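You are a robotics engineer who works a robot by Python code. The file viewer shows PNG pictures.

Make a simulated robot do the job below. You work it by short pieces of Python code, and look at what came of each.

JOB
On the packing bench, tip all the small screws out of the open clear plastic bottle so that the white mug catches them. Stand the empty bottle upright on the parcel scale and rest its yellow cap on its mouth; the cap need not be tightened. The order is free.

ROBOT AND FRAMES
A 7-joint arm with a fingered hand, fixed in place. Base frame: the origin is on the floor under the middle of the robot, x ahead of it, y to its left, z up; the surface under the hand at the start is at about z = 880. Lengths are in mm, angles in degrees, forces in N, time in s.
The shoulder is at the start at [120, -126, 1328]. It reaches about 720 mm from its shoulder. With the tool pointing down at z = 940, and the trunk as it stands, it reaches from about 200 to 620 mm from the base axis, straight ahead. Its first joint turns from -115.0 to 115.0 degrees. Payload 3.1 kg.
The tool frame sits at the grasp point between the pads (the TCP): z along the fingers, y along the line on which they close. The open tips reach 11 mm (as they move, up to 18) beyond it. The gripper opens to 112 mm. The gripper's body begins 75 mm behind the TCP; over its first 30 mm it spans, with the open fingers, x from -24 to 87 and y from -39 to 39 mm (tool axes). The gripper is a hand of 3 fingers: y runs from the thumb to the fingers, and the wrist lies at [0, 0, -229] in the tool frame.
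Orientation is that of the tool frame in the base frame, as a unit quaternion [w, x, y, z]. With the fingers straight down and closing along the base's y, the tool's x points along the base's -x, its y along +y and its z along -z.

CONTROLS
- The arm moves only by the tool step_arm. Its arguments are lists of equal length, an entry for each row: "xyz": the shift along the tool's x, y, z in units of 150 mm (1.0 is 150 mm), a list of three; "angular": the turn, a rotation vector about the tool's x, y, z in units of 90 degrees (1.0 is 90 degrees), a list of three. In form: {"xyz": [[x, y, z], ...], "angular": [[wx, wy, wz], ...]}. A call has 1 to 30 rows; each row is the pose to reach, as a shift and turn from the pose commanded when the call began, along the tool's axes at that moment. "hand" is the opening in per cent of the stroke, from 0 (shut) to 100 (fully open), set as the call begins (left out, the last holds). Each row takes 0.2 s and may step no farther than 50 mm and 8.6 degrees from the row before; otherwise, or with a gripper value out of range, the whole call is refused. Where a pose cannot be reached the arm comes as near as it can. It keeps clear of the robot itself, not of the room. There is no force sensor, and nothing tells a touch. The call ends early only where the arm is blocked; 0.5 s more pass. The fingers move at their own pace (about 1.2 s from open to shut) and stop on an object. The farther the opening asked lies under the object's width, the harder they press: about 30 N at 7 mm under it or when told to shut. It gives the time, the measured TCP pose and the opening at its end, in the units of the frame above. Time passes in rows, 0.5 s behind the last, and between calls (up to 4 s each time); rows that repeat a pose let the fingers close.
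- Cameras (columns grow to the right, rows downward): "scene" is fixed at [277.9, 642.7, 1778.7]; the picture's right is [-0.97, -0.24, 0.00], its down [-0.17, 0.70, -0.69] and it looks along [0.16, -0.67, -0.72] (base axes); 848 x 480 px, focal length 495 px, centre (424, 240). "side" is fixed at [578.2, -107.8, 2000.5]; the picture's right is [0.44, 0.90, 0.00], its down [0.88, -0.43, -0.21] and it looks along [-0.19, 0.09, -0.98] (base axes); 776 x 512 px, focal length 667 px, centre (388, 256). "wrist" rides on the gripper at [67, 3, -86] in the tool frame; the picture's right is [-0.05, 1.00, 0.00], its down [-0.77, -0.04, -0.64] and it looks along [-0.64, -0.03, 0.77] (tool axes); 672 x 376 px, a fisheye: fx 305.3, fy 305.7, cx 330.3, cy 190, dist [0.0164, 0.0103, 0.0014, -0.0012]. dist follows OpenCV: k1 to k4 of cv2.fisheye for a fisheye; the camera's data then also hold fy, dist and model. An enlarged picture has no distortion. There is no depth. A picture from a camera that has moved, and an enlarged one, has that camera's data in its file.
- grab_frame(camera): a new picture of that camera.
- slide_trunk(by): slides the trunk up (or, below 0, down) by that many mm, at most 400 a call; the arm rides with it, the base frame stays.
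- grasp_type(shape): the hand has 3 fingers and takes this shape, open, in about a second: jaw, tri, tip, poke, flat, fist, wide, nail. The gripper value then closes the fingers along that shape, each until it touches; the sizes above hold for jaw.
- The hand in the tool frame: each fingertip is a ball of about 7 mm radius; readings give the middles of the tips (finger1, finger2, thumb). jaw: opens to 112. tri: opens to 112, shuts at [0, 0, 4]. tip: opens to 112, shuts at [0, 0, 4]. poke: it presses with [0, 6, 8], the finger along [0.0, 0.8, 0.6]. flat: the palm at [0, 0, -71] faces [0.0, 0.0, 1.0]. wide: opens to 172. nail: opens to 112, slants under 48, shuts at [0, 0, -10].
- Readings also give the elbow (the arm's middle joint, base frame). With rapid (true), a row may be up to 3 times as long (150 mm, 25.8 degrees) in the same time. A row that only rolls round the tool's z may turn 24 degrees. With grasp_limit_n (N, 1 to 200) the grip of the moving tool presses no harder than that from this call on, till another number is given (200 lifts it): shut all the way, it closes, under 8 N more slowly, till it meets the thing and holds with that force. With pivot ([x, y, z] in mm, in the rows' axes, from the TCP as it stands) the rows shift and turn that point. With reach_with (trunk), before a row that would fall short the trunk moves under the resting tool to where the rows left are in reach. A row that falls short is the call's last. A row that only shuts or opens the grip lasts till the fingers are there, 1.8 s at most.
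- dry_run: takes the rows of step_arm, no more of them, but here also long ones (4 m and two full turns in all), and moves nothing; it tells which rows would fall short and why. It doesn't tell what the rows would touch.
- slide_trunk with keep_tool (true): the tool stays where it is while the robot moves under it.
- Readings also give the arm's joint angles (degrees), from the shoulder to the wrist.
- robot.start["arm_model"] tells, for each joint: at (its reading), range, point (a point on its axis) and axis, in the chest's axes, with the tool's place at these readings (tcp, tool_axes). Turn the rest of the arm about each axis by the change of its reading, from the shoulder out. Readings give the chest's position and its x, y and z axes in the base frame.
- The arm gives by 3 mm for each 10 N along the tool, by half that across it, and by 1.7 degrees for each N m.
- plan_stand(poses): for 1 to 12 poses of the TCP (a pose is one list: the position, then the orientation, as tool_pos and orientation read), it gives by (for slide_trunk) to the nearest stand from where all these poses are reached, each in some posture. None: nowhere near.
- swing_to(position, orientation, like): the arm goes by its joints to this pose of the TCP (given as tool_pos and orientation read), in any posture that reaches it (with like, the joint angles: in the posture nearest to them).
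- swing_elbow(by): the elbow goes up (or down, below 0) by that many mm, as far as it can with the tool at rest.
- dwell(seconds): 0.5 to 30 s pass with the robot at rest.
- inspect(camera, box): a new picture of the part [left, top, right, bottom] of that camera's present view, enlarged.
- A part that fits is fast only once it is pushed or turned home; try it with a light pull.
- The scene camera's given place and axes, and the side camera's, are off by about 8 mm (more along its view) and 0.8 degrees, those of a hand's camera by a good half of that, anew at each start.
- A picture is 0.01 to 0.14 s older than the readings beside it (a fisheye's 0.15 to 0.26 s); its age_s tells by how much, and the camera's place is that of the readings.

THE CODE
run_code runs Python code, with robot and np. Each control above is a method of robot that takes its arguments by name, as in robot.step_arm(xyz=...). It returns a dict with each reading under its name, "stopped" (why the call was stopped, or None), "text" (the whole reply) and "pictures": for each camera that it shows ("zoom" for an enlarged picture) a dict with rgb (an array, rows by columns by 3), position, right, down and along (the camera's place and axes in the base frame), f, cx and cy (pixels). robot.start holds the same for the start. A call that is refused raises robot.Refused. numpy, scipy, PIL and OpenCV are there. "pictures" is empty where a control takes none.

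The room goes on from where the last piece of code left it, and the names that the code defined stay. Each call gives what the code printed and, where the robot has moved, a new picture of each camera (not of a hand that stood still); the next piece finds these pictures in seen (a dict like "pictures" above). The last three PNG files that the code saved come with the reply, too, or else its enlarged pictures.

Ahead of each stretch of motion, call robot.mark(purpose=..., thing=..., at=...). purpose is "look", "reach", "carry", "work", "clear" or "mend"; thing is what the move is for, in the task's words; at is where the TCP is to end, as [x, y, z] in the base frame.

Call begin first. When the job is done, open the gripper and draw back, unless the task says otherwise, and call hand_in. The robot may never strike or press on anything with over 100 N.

Request:
begin()

```text
The code runs in /workdir/runs/start0.
t: 0.0
tool_pos: [309.1, -287.6, 1345.5]
orientation: [0.0, 0.001, 1.0, 0.0]
grip_width: 112.0
shape: jaw
fingertips: [[9.9, 62.1, 4.2], [-10.4, 61.4, 5.2], [0.3, -63.0, 4.2]]
joint angles: [64.6, -24.0, -3.8, 105.0, 0.0, 78.8, -130.5]
elbow: [135.3, -137.5, 1582.0]
trunk travel left (down, up): [-925.0, 65.0]
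chest position: [0.4, -0.5, 1347.8]
chest axes: [[1.0, 0.0, -0.0003], [0.0, 1.0, 0.0007], [0.0003, -0.0007, 1.0]]
at 0 s; pictures: scene, wrist, side
```

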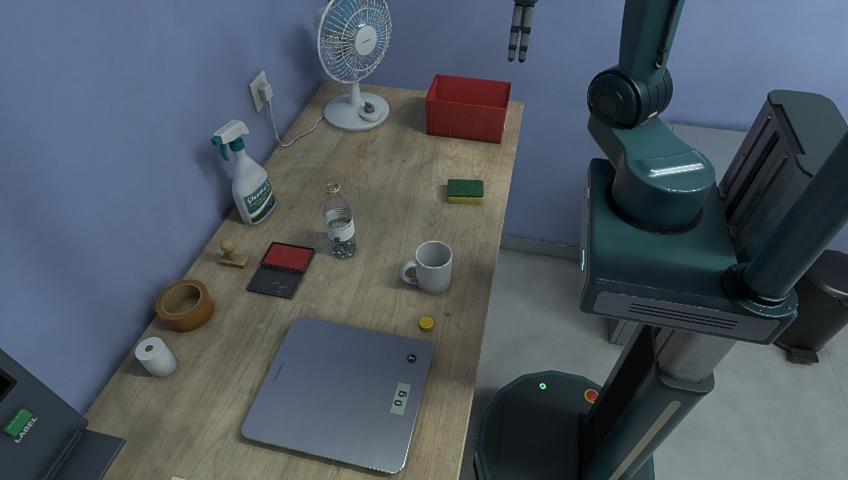

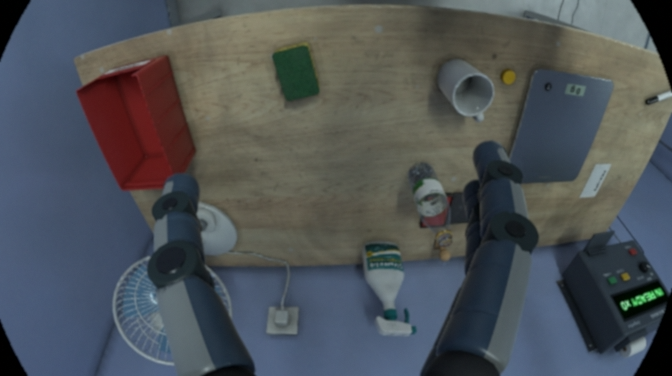

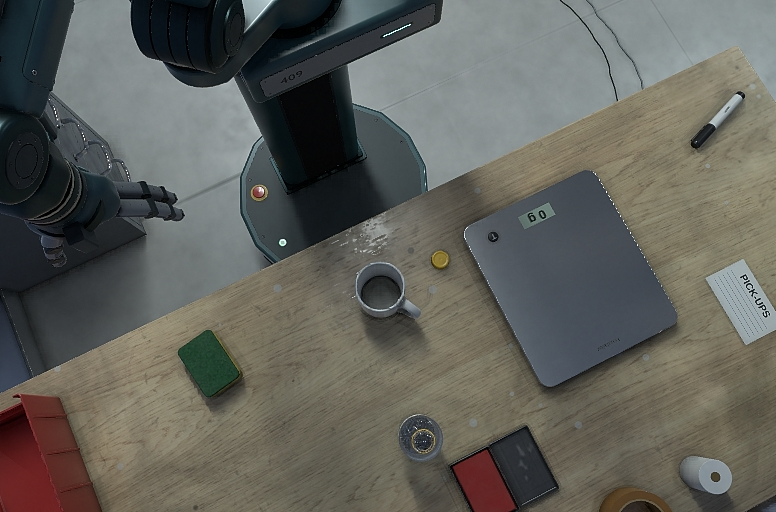

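```python
import json
for k,v in robot.start.items():
    if k not in('pictures','text'): print(k, v)
for c,p in robot.start['pictures'].items():
    print(c,{k:v for k,v in p.items() if k!='rgb'})
from PIL import Image
def sv(r,name,cam='zoom'):
    p=r['pictures'][cam]; Image.fromarray(p['rgb']).save(name); return p
z1=sv(robot.inspect(camera='scene',box=[290,165,400,275]),'z1.png')
z2=sv(robot.inspect(camera='scene',box=[380,230,490,340]),'z2.png')
z3=sv(robot.inspect(camera='side',box=[370,390,470,490]),'z3.png')
for z in (z1,z2,z3): print({k:v for k,v in z.items() if k!='rgb'}, z['rgb'].shape)
```

```text
stopped None
t 0.0
tool_pos [309.1, -287.6, 1345.5]
orientation [0.0, 0.001, 1.0, 0.0]
grip_width 112.0
shape jaw
fingertips [[9.9, 62.1, 4.2], [-10.4, 61.4, 5.2], [0.3, -63.0, 4.2]]
joint angles [64.6, -24.0, -3.8, 105.0, 0.0, 78.8, -130.5]
elbow [135.3, -137.5, 1582.0]
trunk travel left (down, up) [-925.0, 65.0]
chest position [0.4, -0.5, 1347.8]
chest axes [[1.0, 0.0, -0.0003], [0.0, 1.0, 0.0007], [0.0003, -0.0007, 1.0]]
arm_model {'at': [64.62, -24.04, -3.78, 104.95, 0.0, 78.83, -130.53], 'range': [[-112.0, 112.0], [-135.0, 135.0], [-18.0, 155.0], [2.0, 147.0], [-164.0, 164.0], [-115.0, 115.0], [-172.0, 172.0]], 'point': [[59.6, 0.8, -99.9], [119.6, -125.6, -19.8], [119.6, -125.6, 0.2], [133.1, -137.0, 237.4], [192.2, -187.6, 256.2], [307.3, -286.2, 226.4], [307.3, -286.3, 156.4]], 'axis': [[0.0003, -0.0007, -1.0], [0.0003, -0.0007, -1.0], [0.6504, 0.7596, -0.0003], [0.6504, 0.7596, -0.0003], [0.7452, -0.6382, -0.193], [0.6504, 0.7596, -0.0002], [0.0004, -0.0007, -1.0]], 'slides': [False, False, False, False, False, False, False], 'tcp': [307.4, -286.4, -2.4], 'tool_axes': [[-1.0, 0.0008, -0.0004], [0.0008, 1.0, -0.0007], [0.0004, -0.0007, -1.0]]}
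scene {'position': array([ 277.9,  642.7, 1778.7]), 'right': array([-0.9711, -0.2389,  0.    ]), 'down': array([-0.1728,  0.7024, -0.6904]), 'along': array([ 0.1649, -0.6705, -0.7234]), 'f': 494.9, 'cx': 424.0, 'cy': 240.0, 'age_s': 0.106}
wrist {'position': array([ 242.8, -285.2, 1430.9]), 'right': array([0.0476, 0.9989, 0.0022]), 'down': array([ 0.7703, -0.0382,  0.6364]), 'along': array([ 0.6358, -0.0285, -0.7713]), 'f': 305.3, 'cx': 330.3, 'cy': 190.0, 'fy': 305.7, 'dist': array([ 0.0164,  0.0103,  0.0014, -0.0012]), 'model': 'fisheye', 'age_s': 0.201}
side {'position': array([ 578.2, -107.8, 2000.5]), 'right': array([0.4406, 0.8977, 0.    ]), 'down': array([ 0.8777, -0.4307, -0.2102]), 'along': array([-0.1887,  0.0926, -0.9777]), 'f': 666.8, 'cx': 388.0, 'cy': 256.0, 'age_s': 0.083}
{'position': array([ 277.9,  642.7, 1778.7]), 'right': array([-0.9711, -0.2389,  0.    ]), 'down': array([-0.1728,  0.7024, -0.6904]), 'along': array([ 0.1649, -0.6705, -0.7234]), 'f': 2159.5, 'cx': 768.7, 'cy': 327.3, 'age_s': 0.106} (480, 848, 3)
{'position': array([ 277.9,  642.7, 1778.7]), 'right': array([-0.9711, -0.2389,  0.    ]), 'down': array([-0.1728,  0.7024, -0.6904]), 'along': array([ 0.1649, -0.6705, -0.7234]), 'f': 2159.5, 'cx': 376.0, 'cy': 43.6, 'age_s': 0.106} (480, 848, 3)
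{'position': array([ 578.2, -107.8, 2000.5]), 'right': array([0.4406, 0.8977, 0.    ]), 'down': array([ 0.8777, -0.4307, -0.2102]), 'along': array([-0.1887,  0.0926, -0.9777]), 'f': 3413.9, 'cx': 224.2, 'cy': -686.1, 'age_s': 0.083} (512, 776, 3)
at 0 s; pictures: z1.png, z2.png, z3.png
```

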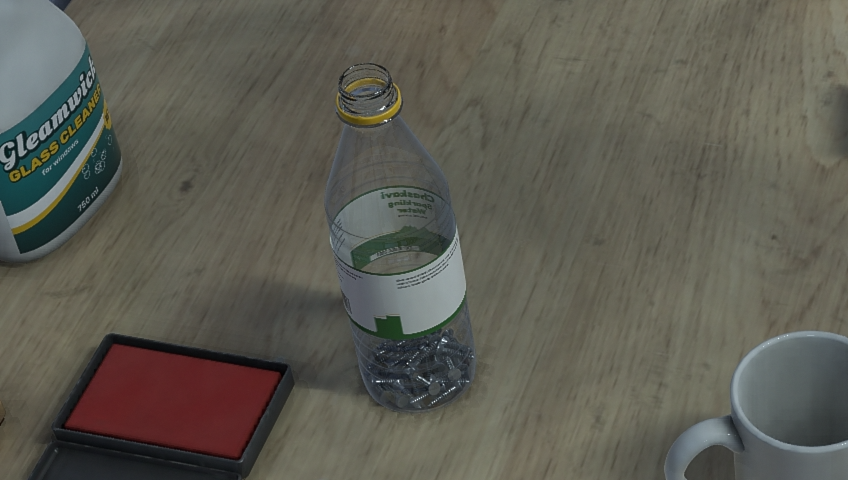

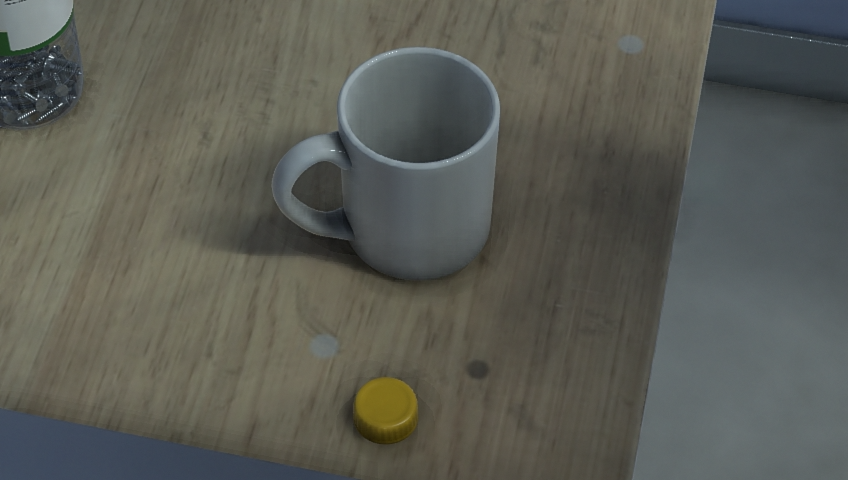

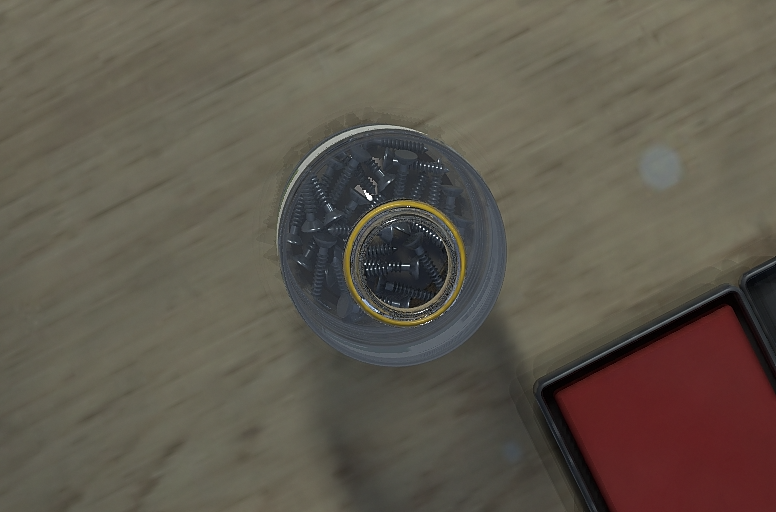

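```python
z4=sv(robot.inspect(camera='side',box=[340,235,470,330]),'z4.png')
z5=sv(robot.inspect(camera='side',box=[440,150,700,400]),'z5.png')
z6=sv(robot.inspect(camera='scene',box=[220,300,460,480]),'z6.png')
for z in (z4,z5,z6): print({k:v for k,v in z.items() if k!='rgb'}, z['rgb'].shape)
```

```text
{'position': array([ 578.2, -107.8, 2000.5]), 'right': array([0.4406, 0.8977, 0.    ]), 'down': array([ 0.8777, -0.4307, -0.2102]), 'along': array([-0.1887,  0.0926, -0.9777]), 'f': 3593.6, 'cx': 296.4, 'cy': 113.2, 'age_s': 0.083} (512, 776, 3)
{'position': array([ 578.2, -107.8, 2000.5]), 'right': array([0.4406, 0.8977, 0.    ]), 'down': array([ 0.8777, -0.4307, -0.2102]), 'along': array([-0.1887,  0.0926, -0.9777]), 'f': 1365.5, 'cx': 15.3, 'cy': 217.1, 'age_s': 0.083} (512, 776, 3)
{'position': array([ 277.9,  642.7, 1778.7]), 'right': array([-0.9711, -0.2389,  0.    ]), 'down': array([-0.1728,  0.7024, -0.6904]), 'along': array([ 0.1649, -0.6705, -0.7234]), 'f': 1319.7, 'cx': 648.0, 'cy': -160.0, 'age_s': 0.106} (480, 848, 3)
at 0 s; pictures: z4.png, z5.png, z6.png
```

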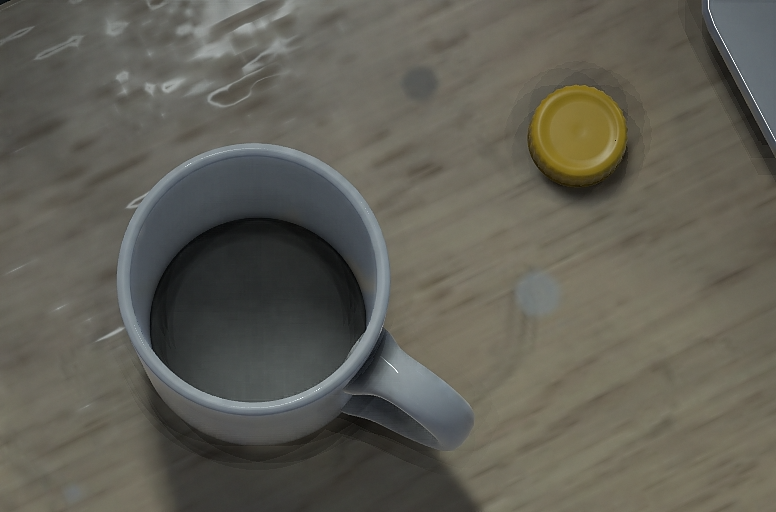

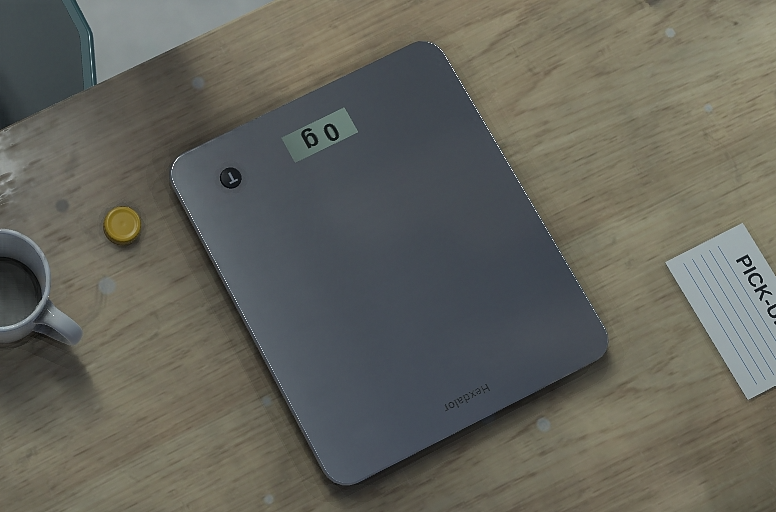

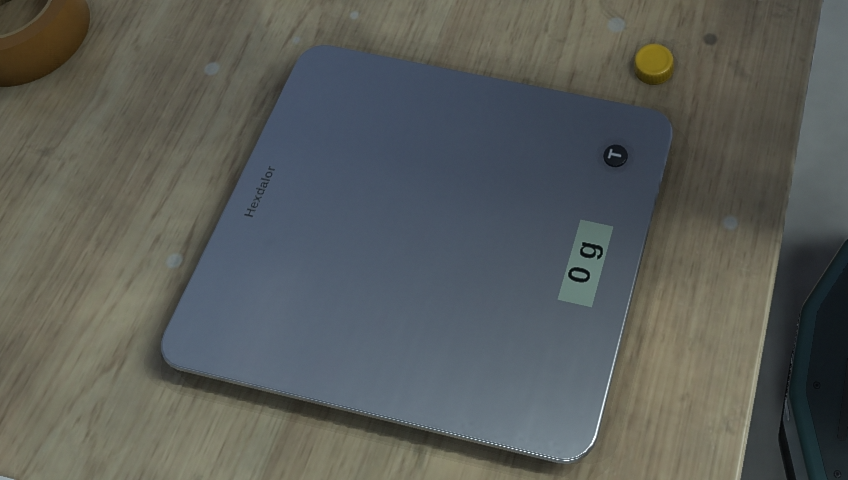

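```python
import cv2
from scipy.spatial.transform import Rotation as Rot
np.set_printoptions(precision=2,suppress=True,linewidth=150)
def ray(p,u,v):
    if p.get('model')=='fisheye':
        K=np.array([[p['f'],0,p['cx']],[0,p['fy'],p['cy']],[0,0,1]])
        x,y=cv2.fisheye.undistortPoints(np.array([[[u,v]]],float),K,np.array(p['dist'],float))[0,0]
    else:
        x,y=(u-p['cx'])/p['f'],(v-p['cy'])/p['f']
    d=x*np.array(p['right'])+y*np.array(p['down'])+np.array(p['along'])
    return np.array(p['position'],float),d/np.linalg.norm(d)
def tri(*obs):
    A=np.zeros((3,3));b=np.zeros(3);rs=[ray(*o) for o in obs]
    for o,d in rs:
        M=np.eye(3)-np.outer(d,d);A+=M;b+=M@o
    X=np.linalg.solve(A,b)
    return X,[round(float(np.linalg.norm(np.cross(X-o,d))),1) for o,d in rs]
def onz(p,u,v,z):
    o,d=ray(p,u,v);return o+d*(z-o[2])/d[2]
def proj(p,X):
    q=np.array(X,float)-p['position'];x,y,z=q@p['right'],q@p['down'],q@p['along']
    if p.get('model')=='fisheye':
        r=np.hypot(x,y);th=np.arctan2(r,z);k=p['dist'];td=th*(1+k[0]*th**2+k[1]*th**4+k[2]*th**6+k[3]*th**8)
        return np.array([p['cx']+p['f']*td*x/r,p['cy']+p['fy']*td*y/r])
    return np.array([p['cx']+p['f']*x/z,p['cy']+p['f']*y/z])
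print('mouth',tri((z1,365,82),(z3,405,265)))
print('mug rim',tri((z2,419,107),(z4,253,278)))
print('cap top',tri((z2,385,401),(z4,579,130)))
print('spot grey',tri((z2,324,346),(z4,537,294)))
print('spot dark',tri((z2,478,369),(z4,419,82)))
print('spot3',tri((z2,631,44),(z4,-1,-1)))
print('T',tri((z6,615,155),(z5,231,178)))
print('disp',tri((z6,580,220),(z5,297,162)),tri((z6,613,226),(z5,281,138)),tri((z6,591,307),(z5,345,108)),tri((z6,558,299),(z5,358,132)))
print('spot',tri((z6,730,223),(z5,198,84)),tri((z6,174,261),(z5,543,425)),tri((z6,211,69),(z3,660,167)))
S0=robot.start['pictures']
w1=sv(robot.inspect(camera='wrist',box=[400,30,620,230]),'w1.png')
z7=sv(robot.inspect(camera='scene',box=[480,0,560,80]),'z7.png')
z8=sv(robot.inspect(camera='side',box=[30,160,200,280]),'z8.png')
print({k:v for k,v in w1.items() if k!='rgb'})
```

```text
mouth (array([ 651.05,  -88.33, 1112.08]), [5.4, 5.4])
mug rim (array([423.74, -44.37, 999.  ]), [1.6, 1.6])
cap top (array([413.08,  71.  , 916.82]), [1.0, 1.0])
spot grey (array([451.75,  38.04, 903.94]), [1.3, 1.3])
spot dark (array([375.43,  34.83, 905.78]), [0.6, 0.6])
spot3 (array([ 328.15,  -75.58, 1035.56]), [1.4, 1.4])
T (array([419.32, 165.33, 925.83]), [0.7, 0.7])
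disp (array([430.61, 220.11, 924.23]), [0.4, 0.4]) (array([407.01, 218.42, 923.19]), [0.5, 0.5]) (array([406.99, 278.15, 921.61]), [0.1, 0.1]) (array([429.84, 277.92, 921.47]), [0.2, 0.2])
spot (array([330.15, 184.87, 899.94]), [0.5, 0.5]) (array([706.39, 303.49, 892.82]), [2.0, 2.0]) (array([744.09,  54.13, 791.38]), [77.6, 77.6])
{'position': array([ 242.8, -285.2, 1430.9]), 'right': array([0.05, 1.  , 0.  ]), 'down': array([ 0.77, -0.04,  0.64]), 'along': array([ 0.64, -0.03, -0.77]), 'f': 517.8, 'cx': -120.9, 'cy': 506.4, 'age_s': 0.201}
at 0 s; pictures: w1.png, z7.png, z8.png
```

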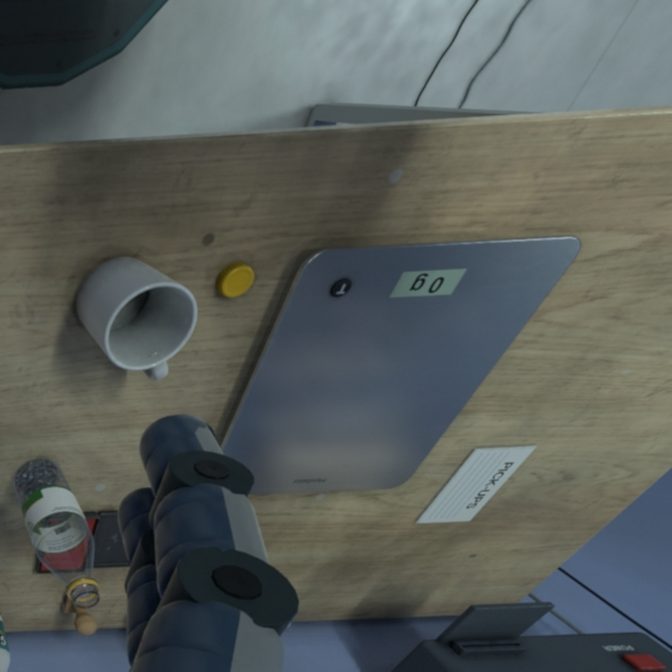

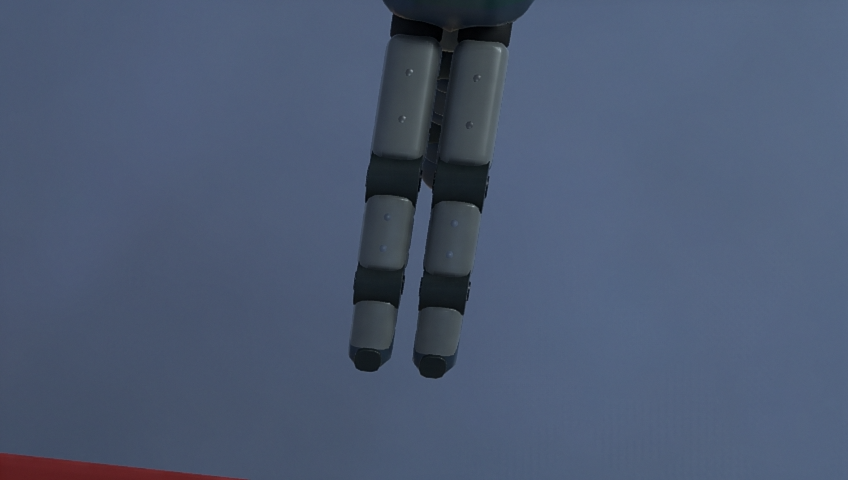

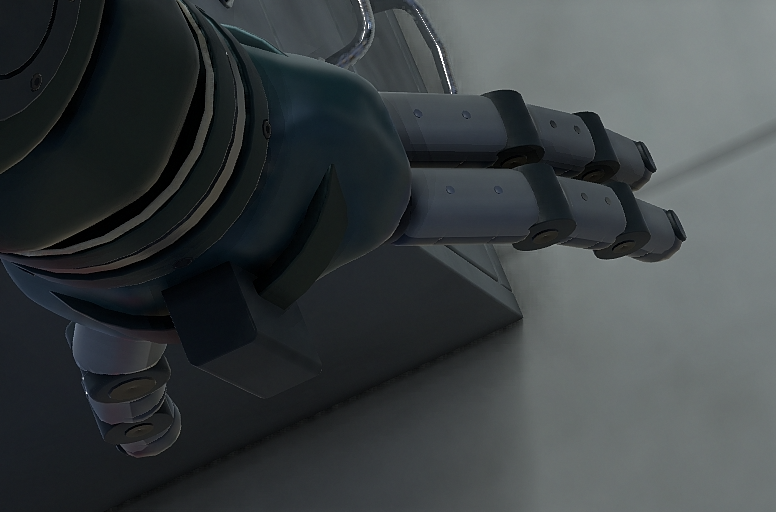

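```python
def Rq(q): return Rot.from_quat([q[1],q[2],q[3],q[0]]).as_matrix()
def qR(R):
    x,y,z,w=Rot.from_matrix(R).as_quat(); return [float(w),float(x),float(y),float(z)]
st=robot.start
R0=Rq(st['orientation']);P0=np.array(st['tool_pos'])
tips=[P0+R0@np.array(t) for t in st['fingertips']]
for t in tips: print(t,proj(z7,t),proj(z8,t),proj(S0['wrist'],t))
print('cam',proj(z8,S0['wrist']['position']))
def projN(p,X):
    q=np.array(X,float)-p['position'];x,y,z=q@p['right'],q@p['down'],q@p['along']
    if p.get('model')=='fisheye':
        r=np.hypot(x,y);th=np.arctan2(r,z);k=p['dist'];td=th*(1+k[0]*th**2+k[1]*th**4+k[2]*th**6+k[3]*th**8)
        return np.stack([p['cx']+p['f']*td*x/r,p['cy']+p['fy']*td*y/r],-1)
    return np.stack([p['cx']+p['f']*x/z,p['cy']+p['f']*y/z],-1)
def rect(p,z,xr=(250,950),yr=(-700,600),s=1.0):
    xs=np.arange(xr[0],xr[1],s);ys=np.arange(yr[0],yr[1],s)
    Y,X=np.meshgrid(ys,xs);uv=projN(p,np.stack([X,Y,np.full_like(X,z)],-1)).astype(np.float32)
    return cv2.remap(p['rgb'],uv[...,0],uv[...,1],cv2.INTER_CUBIC)
for c in S0: Image.fromarray(rect(S0[c],895)).save(f'r_{c}.png')
```

```text
[ 299.32 -225.48 1341.3 ] [462.24 414.54] [605.44 179.43] [495.62 148.02]
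[ 319.62 -226.22 1340.3 ] [395.16 408.78] [635.86 254.82] [480.46 188.23]
[ 308.67 -350.6  1341.3 ] [471.67 234.14] [129.18 437.4 ] [175.41 180.6 ]
cam [106.09 -53.32]
at 0 s; pictures: r_scene.png, r_wrist.png, r_side.png
```

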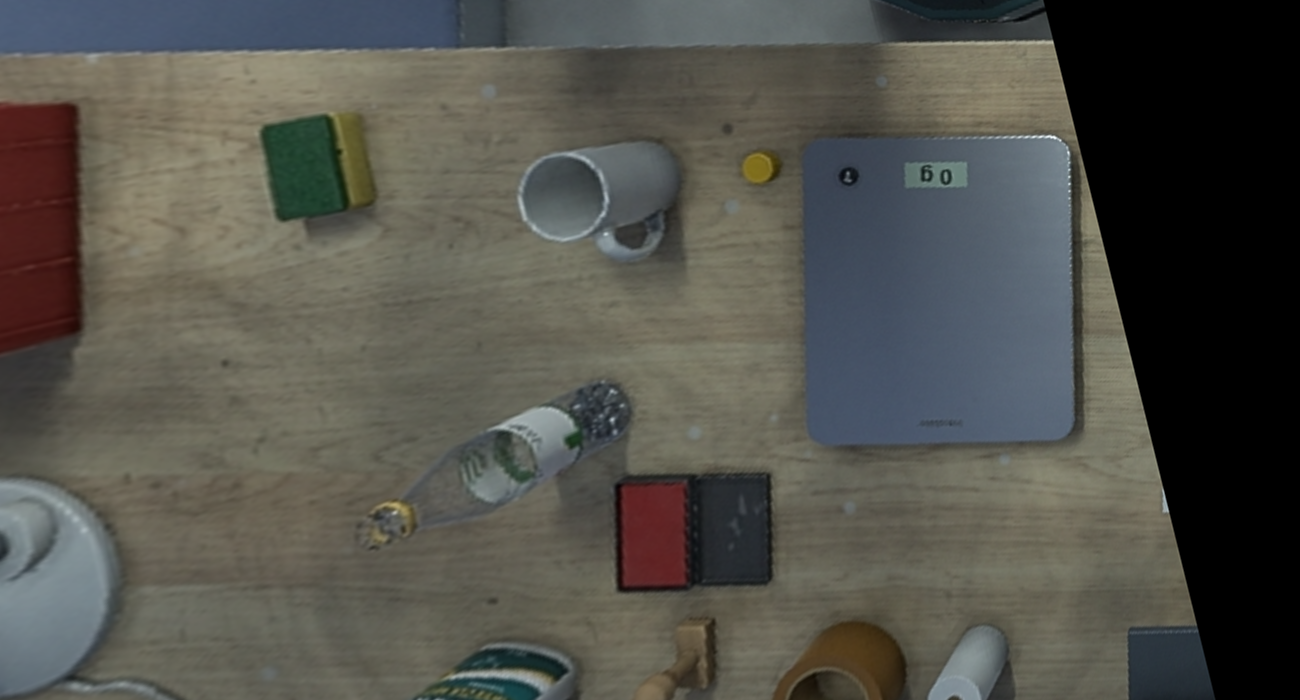

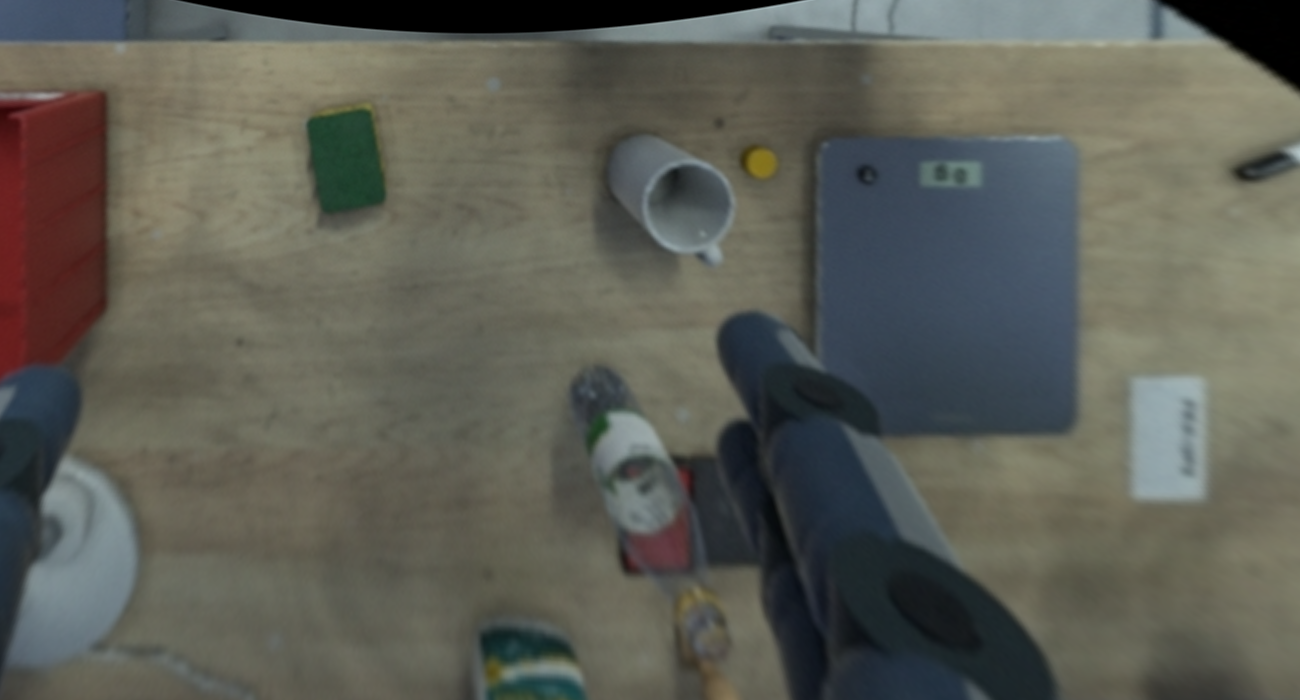

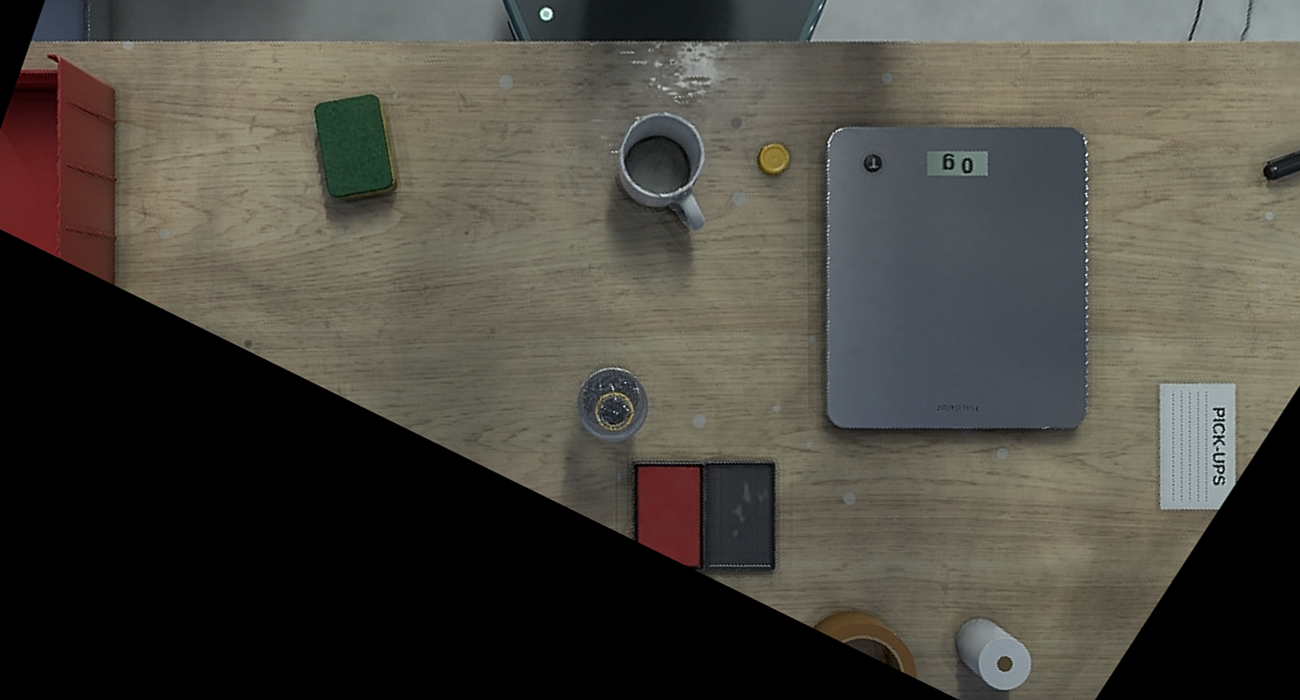

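```python
w2=sv(robot.inspect(camera='wrist',box=[440,120,560,240]),'w2.png')
w3=sv(robot.inspect(camera='wrist',box=[125,140,245,260]),'w3.png')
w4=sv(robot.inspect(camera='wrist',box=[380,150,500,270]),'w4.png')
for t in tips: print(proj(w2,t),proj(w3,t))
print(w2['f'],w3['f'],w4['f'])
```

```text
[270.1  203.77] [1828.91   84.91]
[188.44 378.22] [1739.68  275.52]
[-1106.61   345.74] [324.55 240.04]
1192.8 1303.4 1438.0
at 0 s; pictures: w2.png, w3.png, w4.png
```

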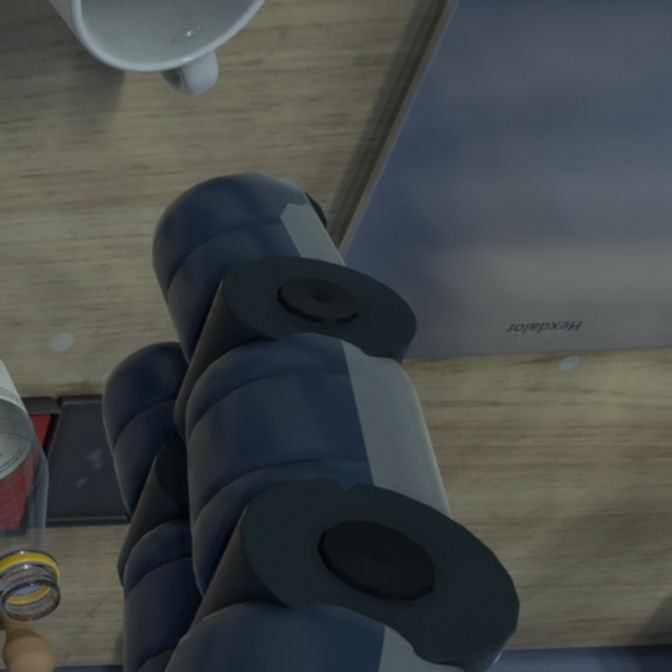

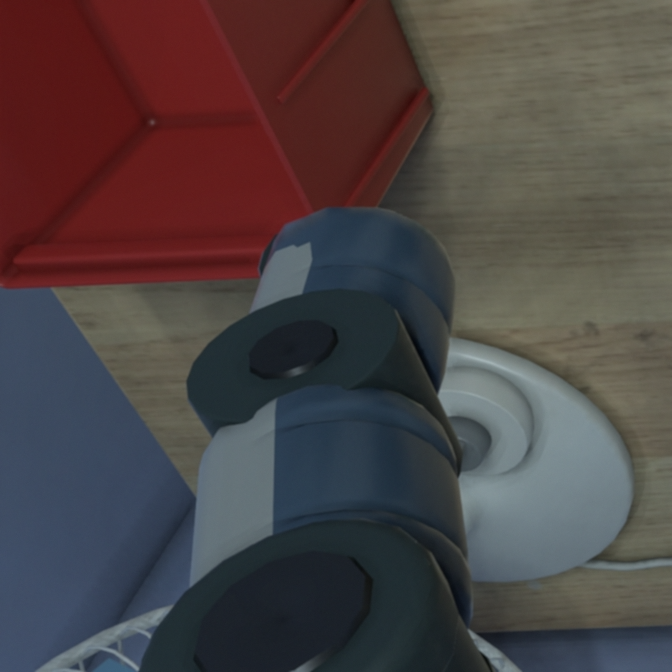

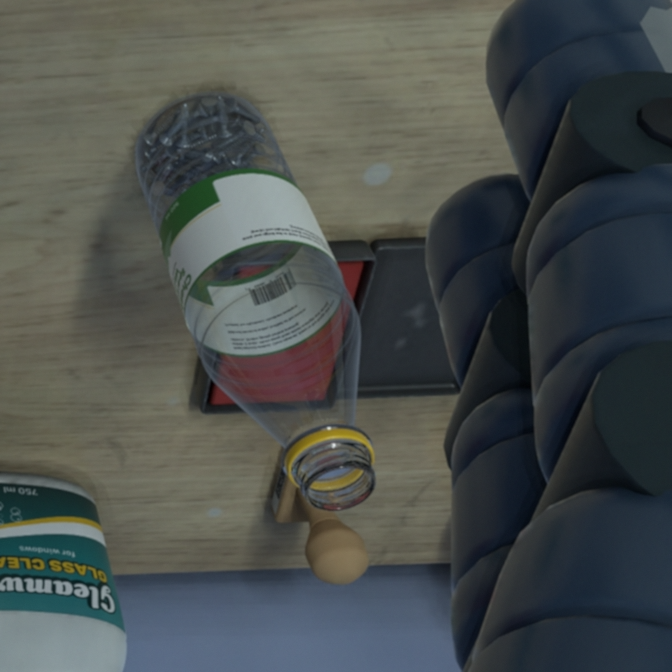

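```python
from scipy.optimize import least_squares
def rp(c,col,row): 
    return (S0[c],)+tuple(proj(S0[c],[row+250,col-700,895]))
def O(c,p,u,v,s): return dict(c=c,p=p,uv=np.array([u,v],float),s=s)
def Orp(c,col,row,s=0.6):
    p,u,v=rp(c,col,row); return O(c,p,u,v,s)
def Oz(c,p,u,v,s=0.4):
    return O(c,p,u,v,s*p['f']/S0[c]['f'])
pts={}
def add(n,kind,obs,X=None,sig=None): pts[n]=dict(kind=kind,obs=obs,X=X,sig=sig)
add('A','t',[Orp('scene',489,91),Orp('wrist',493,84),Orp('side',506,82)])
add('B','t',[Oz('scene',z2,478,369),Oz('wrist',w1,208,239),Oz('side',z4,419,82)])
add('C','t',[Oz('scene',z6,730,223),Oz('wrist',w1,396,176),Oz('side',z5,198,84)])
add('D','t',[Oz('scene',z2,324,346),Oz('side',z4,537,294)])
add('E','t',[Oz('scene',z6,211,69),Oz('wrist',w4,376,174),Orp('side',699,421)][1:]+[Orp('scene',695,433)])
add('F','t',[Oz('scene',z6,211,69),Orp('side',849,498)][1:]+[Orp('scene',849,508)])
add('G','t',[Oz('scene',z6,174,261),Oz('side',z5,543,425),Oz('wrist',w2,569,363)])
add('H','t',[Orp('scene',225,363),Orp('wrist',239,342),Orp('side',248,343)])
add('I','t',[Orp('scene',93,59),Orp('wrist',120,48),Orp('side',128,46)])
add('J','t',[Orp('scene',492,601),Orp('wrist',488,574)])
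add('K','t',[Orp('scene',268,674),Orp('wrist',276,640)])
add('L','t',[Orp('scene',773,418),Orp('side',777,408)])
add('T','f',[Oz('scene',z6,615,155),Oz('side',z5,231,178),Oz('wrist',w1,341,288)])
add('d1','s',[Oz('scene',z6,580,220),Oz('side',z5,297,162),Oz('wrist',w1,390,298)])
add('d2','s',[Oz('scene',z6,613,226),Oz('side',z5,281,138),Oz('wrist',w1,404,271)])
add('d3','s',[Oz('scene',z6,591,307),Oz('side',z5,345,108),Oz('wrist',w1,467,268)])
add('d4','s',[Oz('scene',z6,558,299),Oz('side',z5,358,132),Oz('wrist',w1,452,294)])
add('logo','s',[Oz('scene',z6,260,191,.7),Oz('side',z5,467,398,.7),Oz('wrist',w2,544,327,.7)])
add('cap','f',[Oz('scene',z2,385,401),Oz('side',z4,579,130),Oz('wrist',w1,237,281)])
add('mug','f',[Oz('scene',z2,419,107),Oz('side',z4,253,278),Oz('wrist',w1,152,326,.8)])
add('mouth','f',[Oz('scene',z1,365,82),Oz('side',z3,405,265),Oz('wrist',w4,338,487)])
add('f1','k',[Oz('scene',z7,436,357,1),Oz('side',z8,628,163,1.5),Oz('wrist',w2,238,248,6)],tips[0],1.5)
add('f2','k',[Oz('scene',z7,371,350,1),Oz('side',z8,655,234,1.5),Oz('wrist',w2,170,408,6)],tips[1],1.5)
add('th','k',[Oz('side',z8,152,428,1.5),Oz('wrist',w3,365,290,6)],tips[2],1.5)
CAL={c:np.zeros(6) for c in S0}
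def cor(p,c,d=None):
    d=CAL[c] if d is None else d
    M=np.stack([p['right'],p['down'],p['along']],1).astype(float)
    U,_,Vt=np.linalg.svd(M);M=U@Vt
    M2=M@Rot.from_rotvec(np.radians(d[3:])).as_matrix()
    q=dict(p);q['position']=np.array(p['position'],float)+M@d[:3];q['right'],q['down'],q['along']=M2.T
    return q
def BA(verbose=True,zsig=10):
    global ZT,ZS,PX
    names=list(pts);cams=['scene','side','wrist']
    X0=[pts[n]['X'] if pts[n]['X'] is not None else tri(*[(cor(o['p'],o['c']),*o['uv']) for o in pts[n]['obs']])[0] for n in names]
    x0=np.concatenate([CAL[c] for c in cams]+[[885,910]]+X0)
    def f(x,show=False):
        r=[];C={c:x[6*i:6*i+6] for i,c in enumerate(cams)};zt,zs=x[18:20];cache={}
        for c in cams:
            k=0.55 if c=='wrist' else 1
            r+=list(C[c]/(k*np.array([6,6,10,.6,.6,.6])))
        r.append((zt-880)/zsig)
        for i,n in enumerate(names):
            X=x[20+3*i:23+3*i];P=pts[n];e=[]
            for o in P['obs']:
                if id(o['p']) not in cache: cache[id(o['p'])]=cor(o['p'],o['c'],C[o['c']])
                e+=list((proj(cache[id(o['p'])],X)-o['uv'])/o['s'])
            r+=e
            if P['kind']=='t': r.append((X[2]-zt)/.3)
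            if P['kind']=='s': r.append((X[2]-zs)/.5)
            if P['kind']=='k': r+=list((X-P['X'])/P['sig'])
            if show: print(n,X,np.round(e,1))
        return np.array(r)
    s=least_squares(f,x0,loss='soft_l1',f_scale=1.5)
    for i,c in enumerate(cams): CAL[c]=s.x[6*i:6*i+6]
    ZT,ZS=s.x[18:20];PX={n:s.x[20+3*i:23+3*i] for i,n in enumerate(names)}
    sd=np.sqrt(np.diag(np.linalg.inv(s.jac.T@s.jac)))
    if verbose: f(s.x,True)
    print(CAL,ZT,ZS,'sd z',sd[18],{n:sd[20+3*names.index(n):23+3*names.index(n)] for n in ('mouth','mug','cap')})
BA()
```

```text
A [ 330.84 -202.7   880.35] [ 0.3  0.2  0.2 -0.3 -0.1  0.6]
B [371.39  31.77 880.37] [-0.6  0.  -0.1 -0.8  0.2  0.3]
C [326.51 184.85 880.3 ] [-0.7 -0.9 -0.2 -0.6  0.6 -0.6]
D [448.87  34.99 880.3 ] [-0.4 -0.4 -0.  -0.4]
E [674.95  -4.78 880.34] [ 0.2 -0.1  0.1  0.5  0.6  0. ]
F [752.53 147.7  880.37] [0.1 0.6 0.7 0.7]
G [706.75 302.6  880.28] [-0.3 -0.5 -0.1 -0.3  0.3  0.1]
H [ 597.17 -464.35  880.34] [-0.   0.   0.1 -0.2 -0.   0.1]
I [ 294.53 -587.99  880.33] [-0.2  0.2 -0.4  0.2  0.1 -0.3]
J [ 838.52 -206.9   880.32] [ 0.3 -0.   0.2  0.4]
K [ 905.83 -426.15  880.33] [ 0.2  0.2 -0.1  0.3]
L [661.26  74.07 880.37] [ 0.3  1.  -0.2  0.5]
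T [416.54 164.55 905.86] [ 0.   0.  -0.1  0.1  0.1  0. ]
d1 [428.71 219.69 904.94] [-0.5  0.2 -0.6  1.   0.6 -0.5]
d2 [404.03 218.5  904.83] [ 0.7  0.1  0.1 -0.4 -0.2  0.7]
d3 [404.44 278.65 904.68] [ 0.4  0.  -0.3 -0.3  0.3  1.1]
d4 [427.81 278.62 905.06] [ 0.1  0.2  0.4 -0.2 -0.6 -0.3]
logo [659.   249.61 904.88] [-0.2  0.1 -0.3 -0.   0.1  0.1]
cap [409.48  68.35 892.36] [ 0.2  0.5 -0.7  0.3  0.4  0.4]
mug [419.48 -48.73 974.84] [-0.2  0.1  0.2 -1.  -1.6  0.9]
mouth [ 650.58  -94.29 1092.1 ] [-0.1 -1.   0.4  0.  -0.  -0.8]
f1 [ 299.41 -225.01 1341.1 ] [ 0.3 -0.2 -0.2  0.4  0.2 -0.1]
f2 [ 319.13 -225.81 1340.51] [ 0.2 -0.1  0.   0.6 -0.  -0.1]
th [ 309.56 -351.1  1341.35] [ 0.1 -0.6 -0.1 -0.2]
{'scene': array([ 0.35, -1.76, 10.42, -0.82,  0.37,  0.69]), 'wrist': array([-1.14, -3.07, -5.77, -0.03,  0.24,  0.07]), 'side': array([ 1.72,  2.18, -5.01, -0.08, -0.34, -0.17])} 880.333726590338 904.8796308441434 sd z 4.038695726138267 {'mouth': array([2.95, 2.34, 2.64]), 'mug': array([1.95, 2.32, 3.48]), 'cap': array([2.23, 3.08, 4.  ])}
at 0 s; pictures: none, as the robot has not moved
```

```python
def circ(c,r,ax=(0,0,1),n=90):
    ax=np.array(ax,float);ax/=np.linalg.norm(ax);a=np.cross(ax,[1,0.01,0.02]);a/=np.linalg.norm(a);b=np.cross(ax,a)
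    t=np.linspace(0,2*np.pi,n);return np.array(c)+r*(np.outer(np.cos(t),a)+np.outer(np.sin(t),b))
def overlay(p,c,curves,name=None,sc=1,dots=False):
    im=cv2.resize(p['rgb'],None,fx=sc,fy=sc,interpolation=cv2.INTER_CUBIC).copy();q=cor(p,c)
    for cu in curves:
        uv=(projN(q,cu)+0)*sc
        for u in uv: 
            if np.all(np.abs(u)<1e4): cv2.circle(im,tuple(np.round(u).astype(int)),1,(255,0,255),-1)
    if name: Image.fromarray(im).save(name)
    return im
B=PX['mouth'][:2];M=PX['mug'];C=PX['cap']
prof=[(0,25),(15,31),(60,32),(100,32),(130,32),(150,28),(170,21),(190,14),(197,16),(212,12.5)]
cur=[circ([B[0],B[1],880+h],r,n=50) for h,r in prof]
z1b=robot.inspect(camera='scene',box=[300,172,380,262])['pictures']['zoom']
overlay(z1b,'scene',cur,'o1.png',2)
overlay(w4,'wrist',cur,'o2.png',1.5)
a=overlay(z3,'side',[cur[i] for i in (4,8,9)])
b=overlay(z4,'side',[circ(M,40),circ(M,36),circ([M[0],M[1],880],38),circ(C,15),circ([C[0],C[1],880],15)])
Image.fromarray(np.vstack([a,b])).save('o3.png')
```

```text
at 0 s; pictures: o1.png, o2.png, o3.png
```

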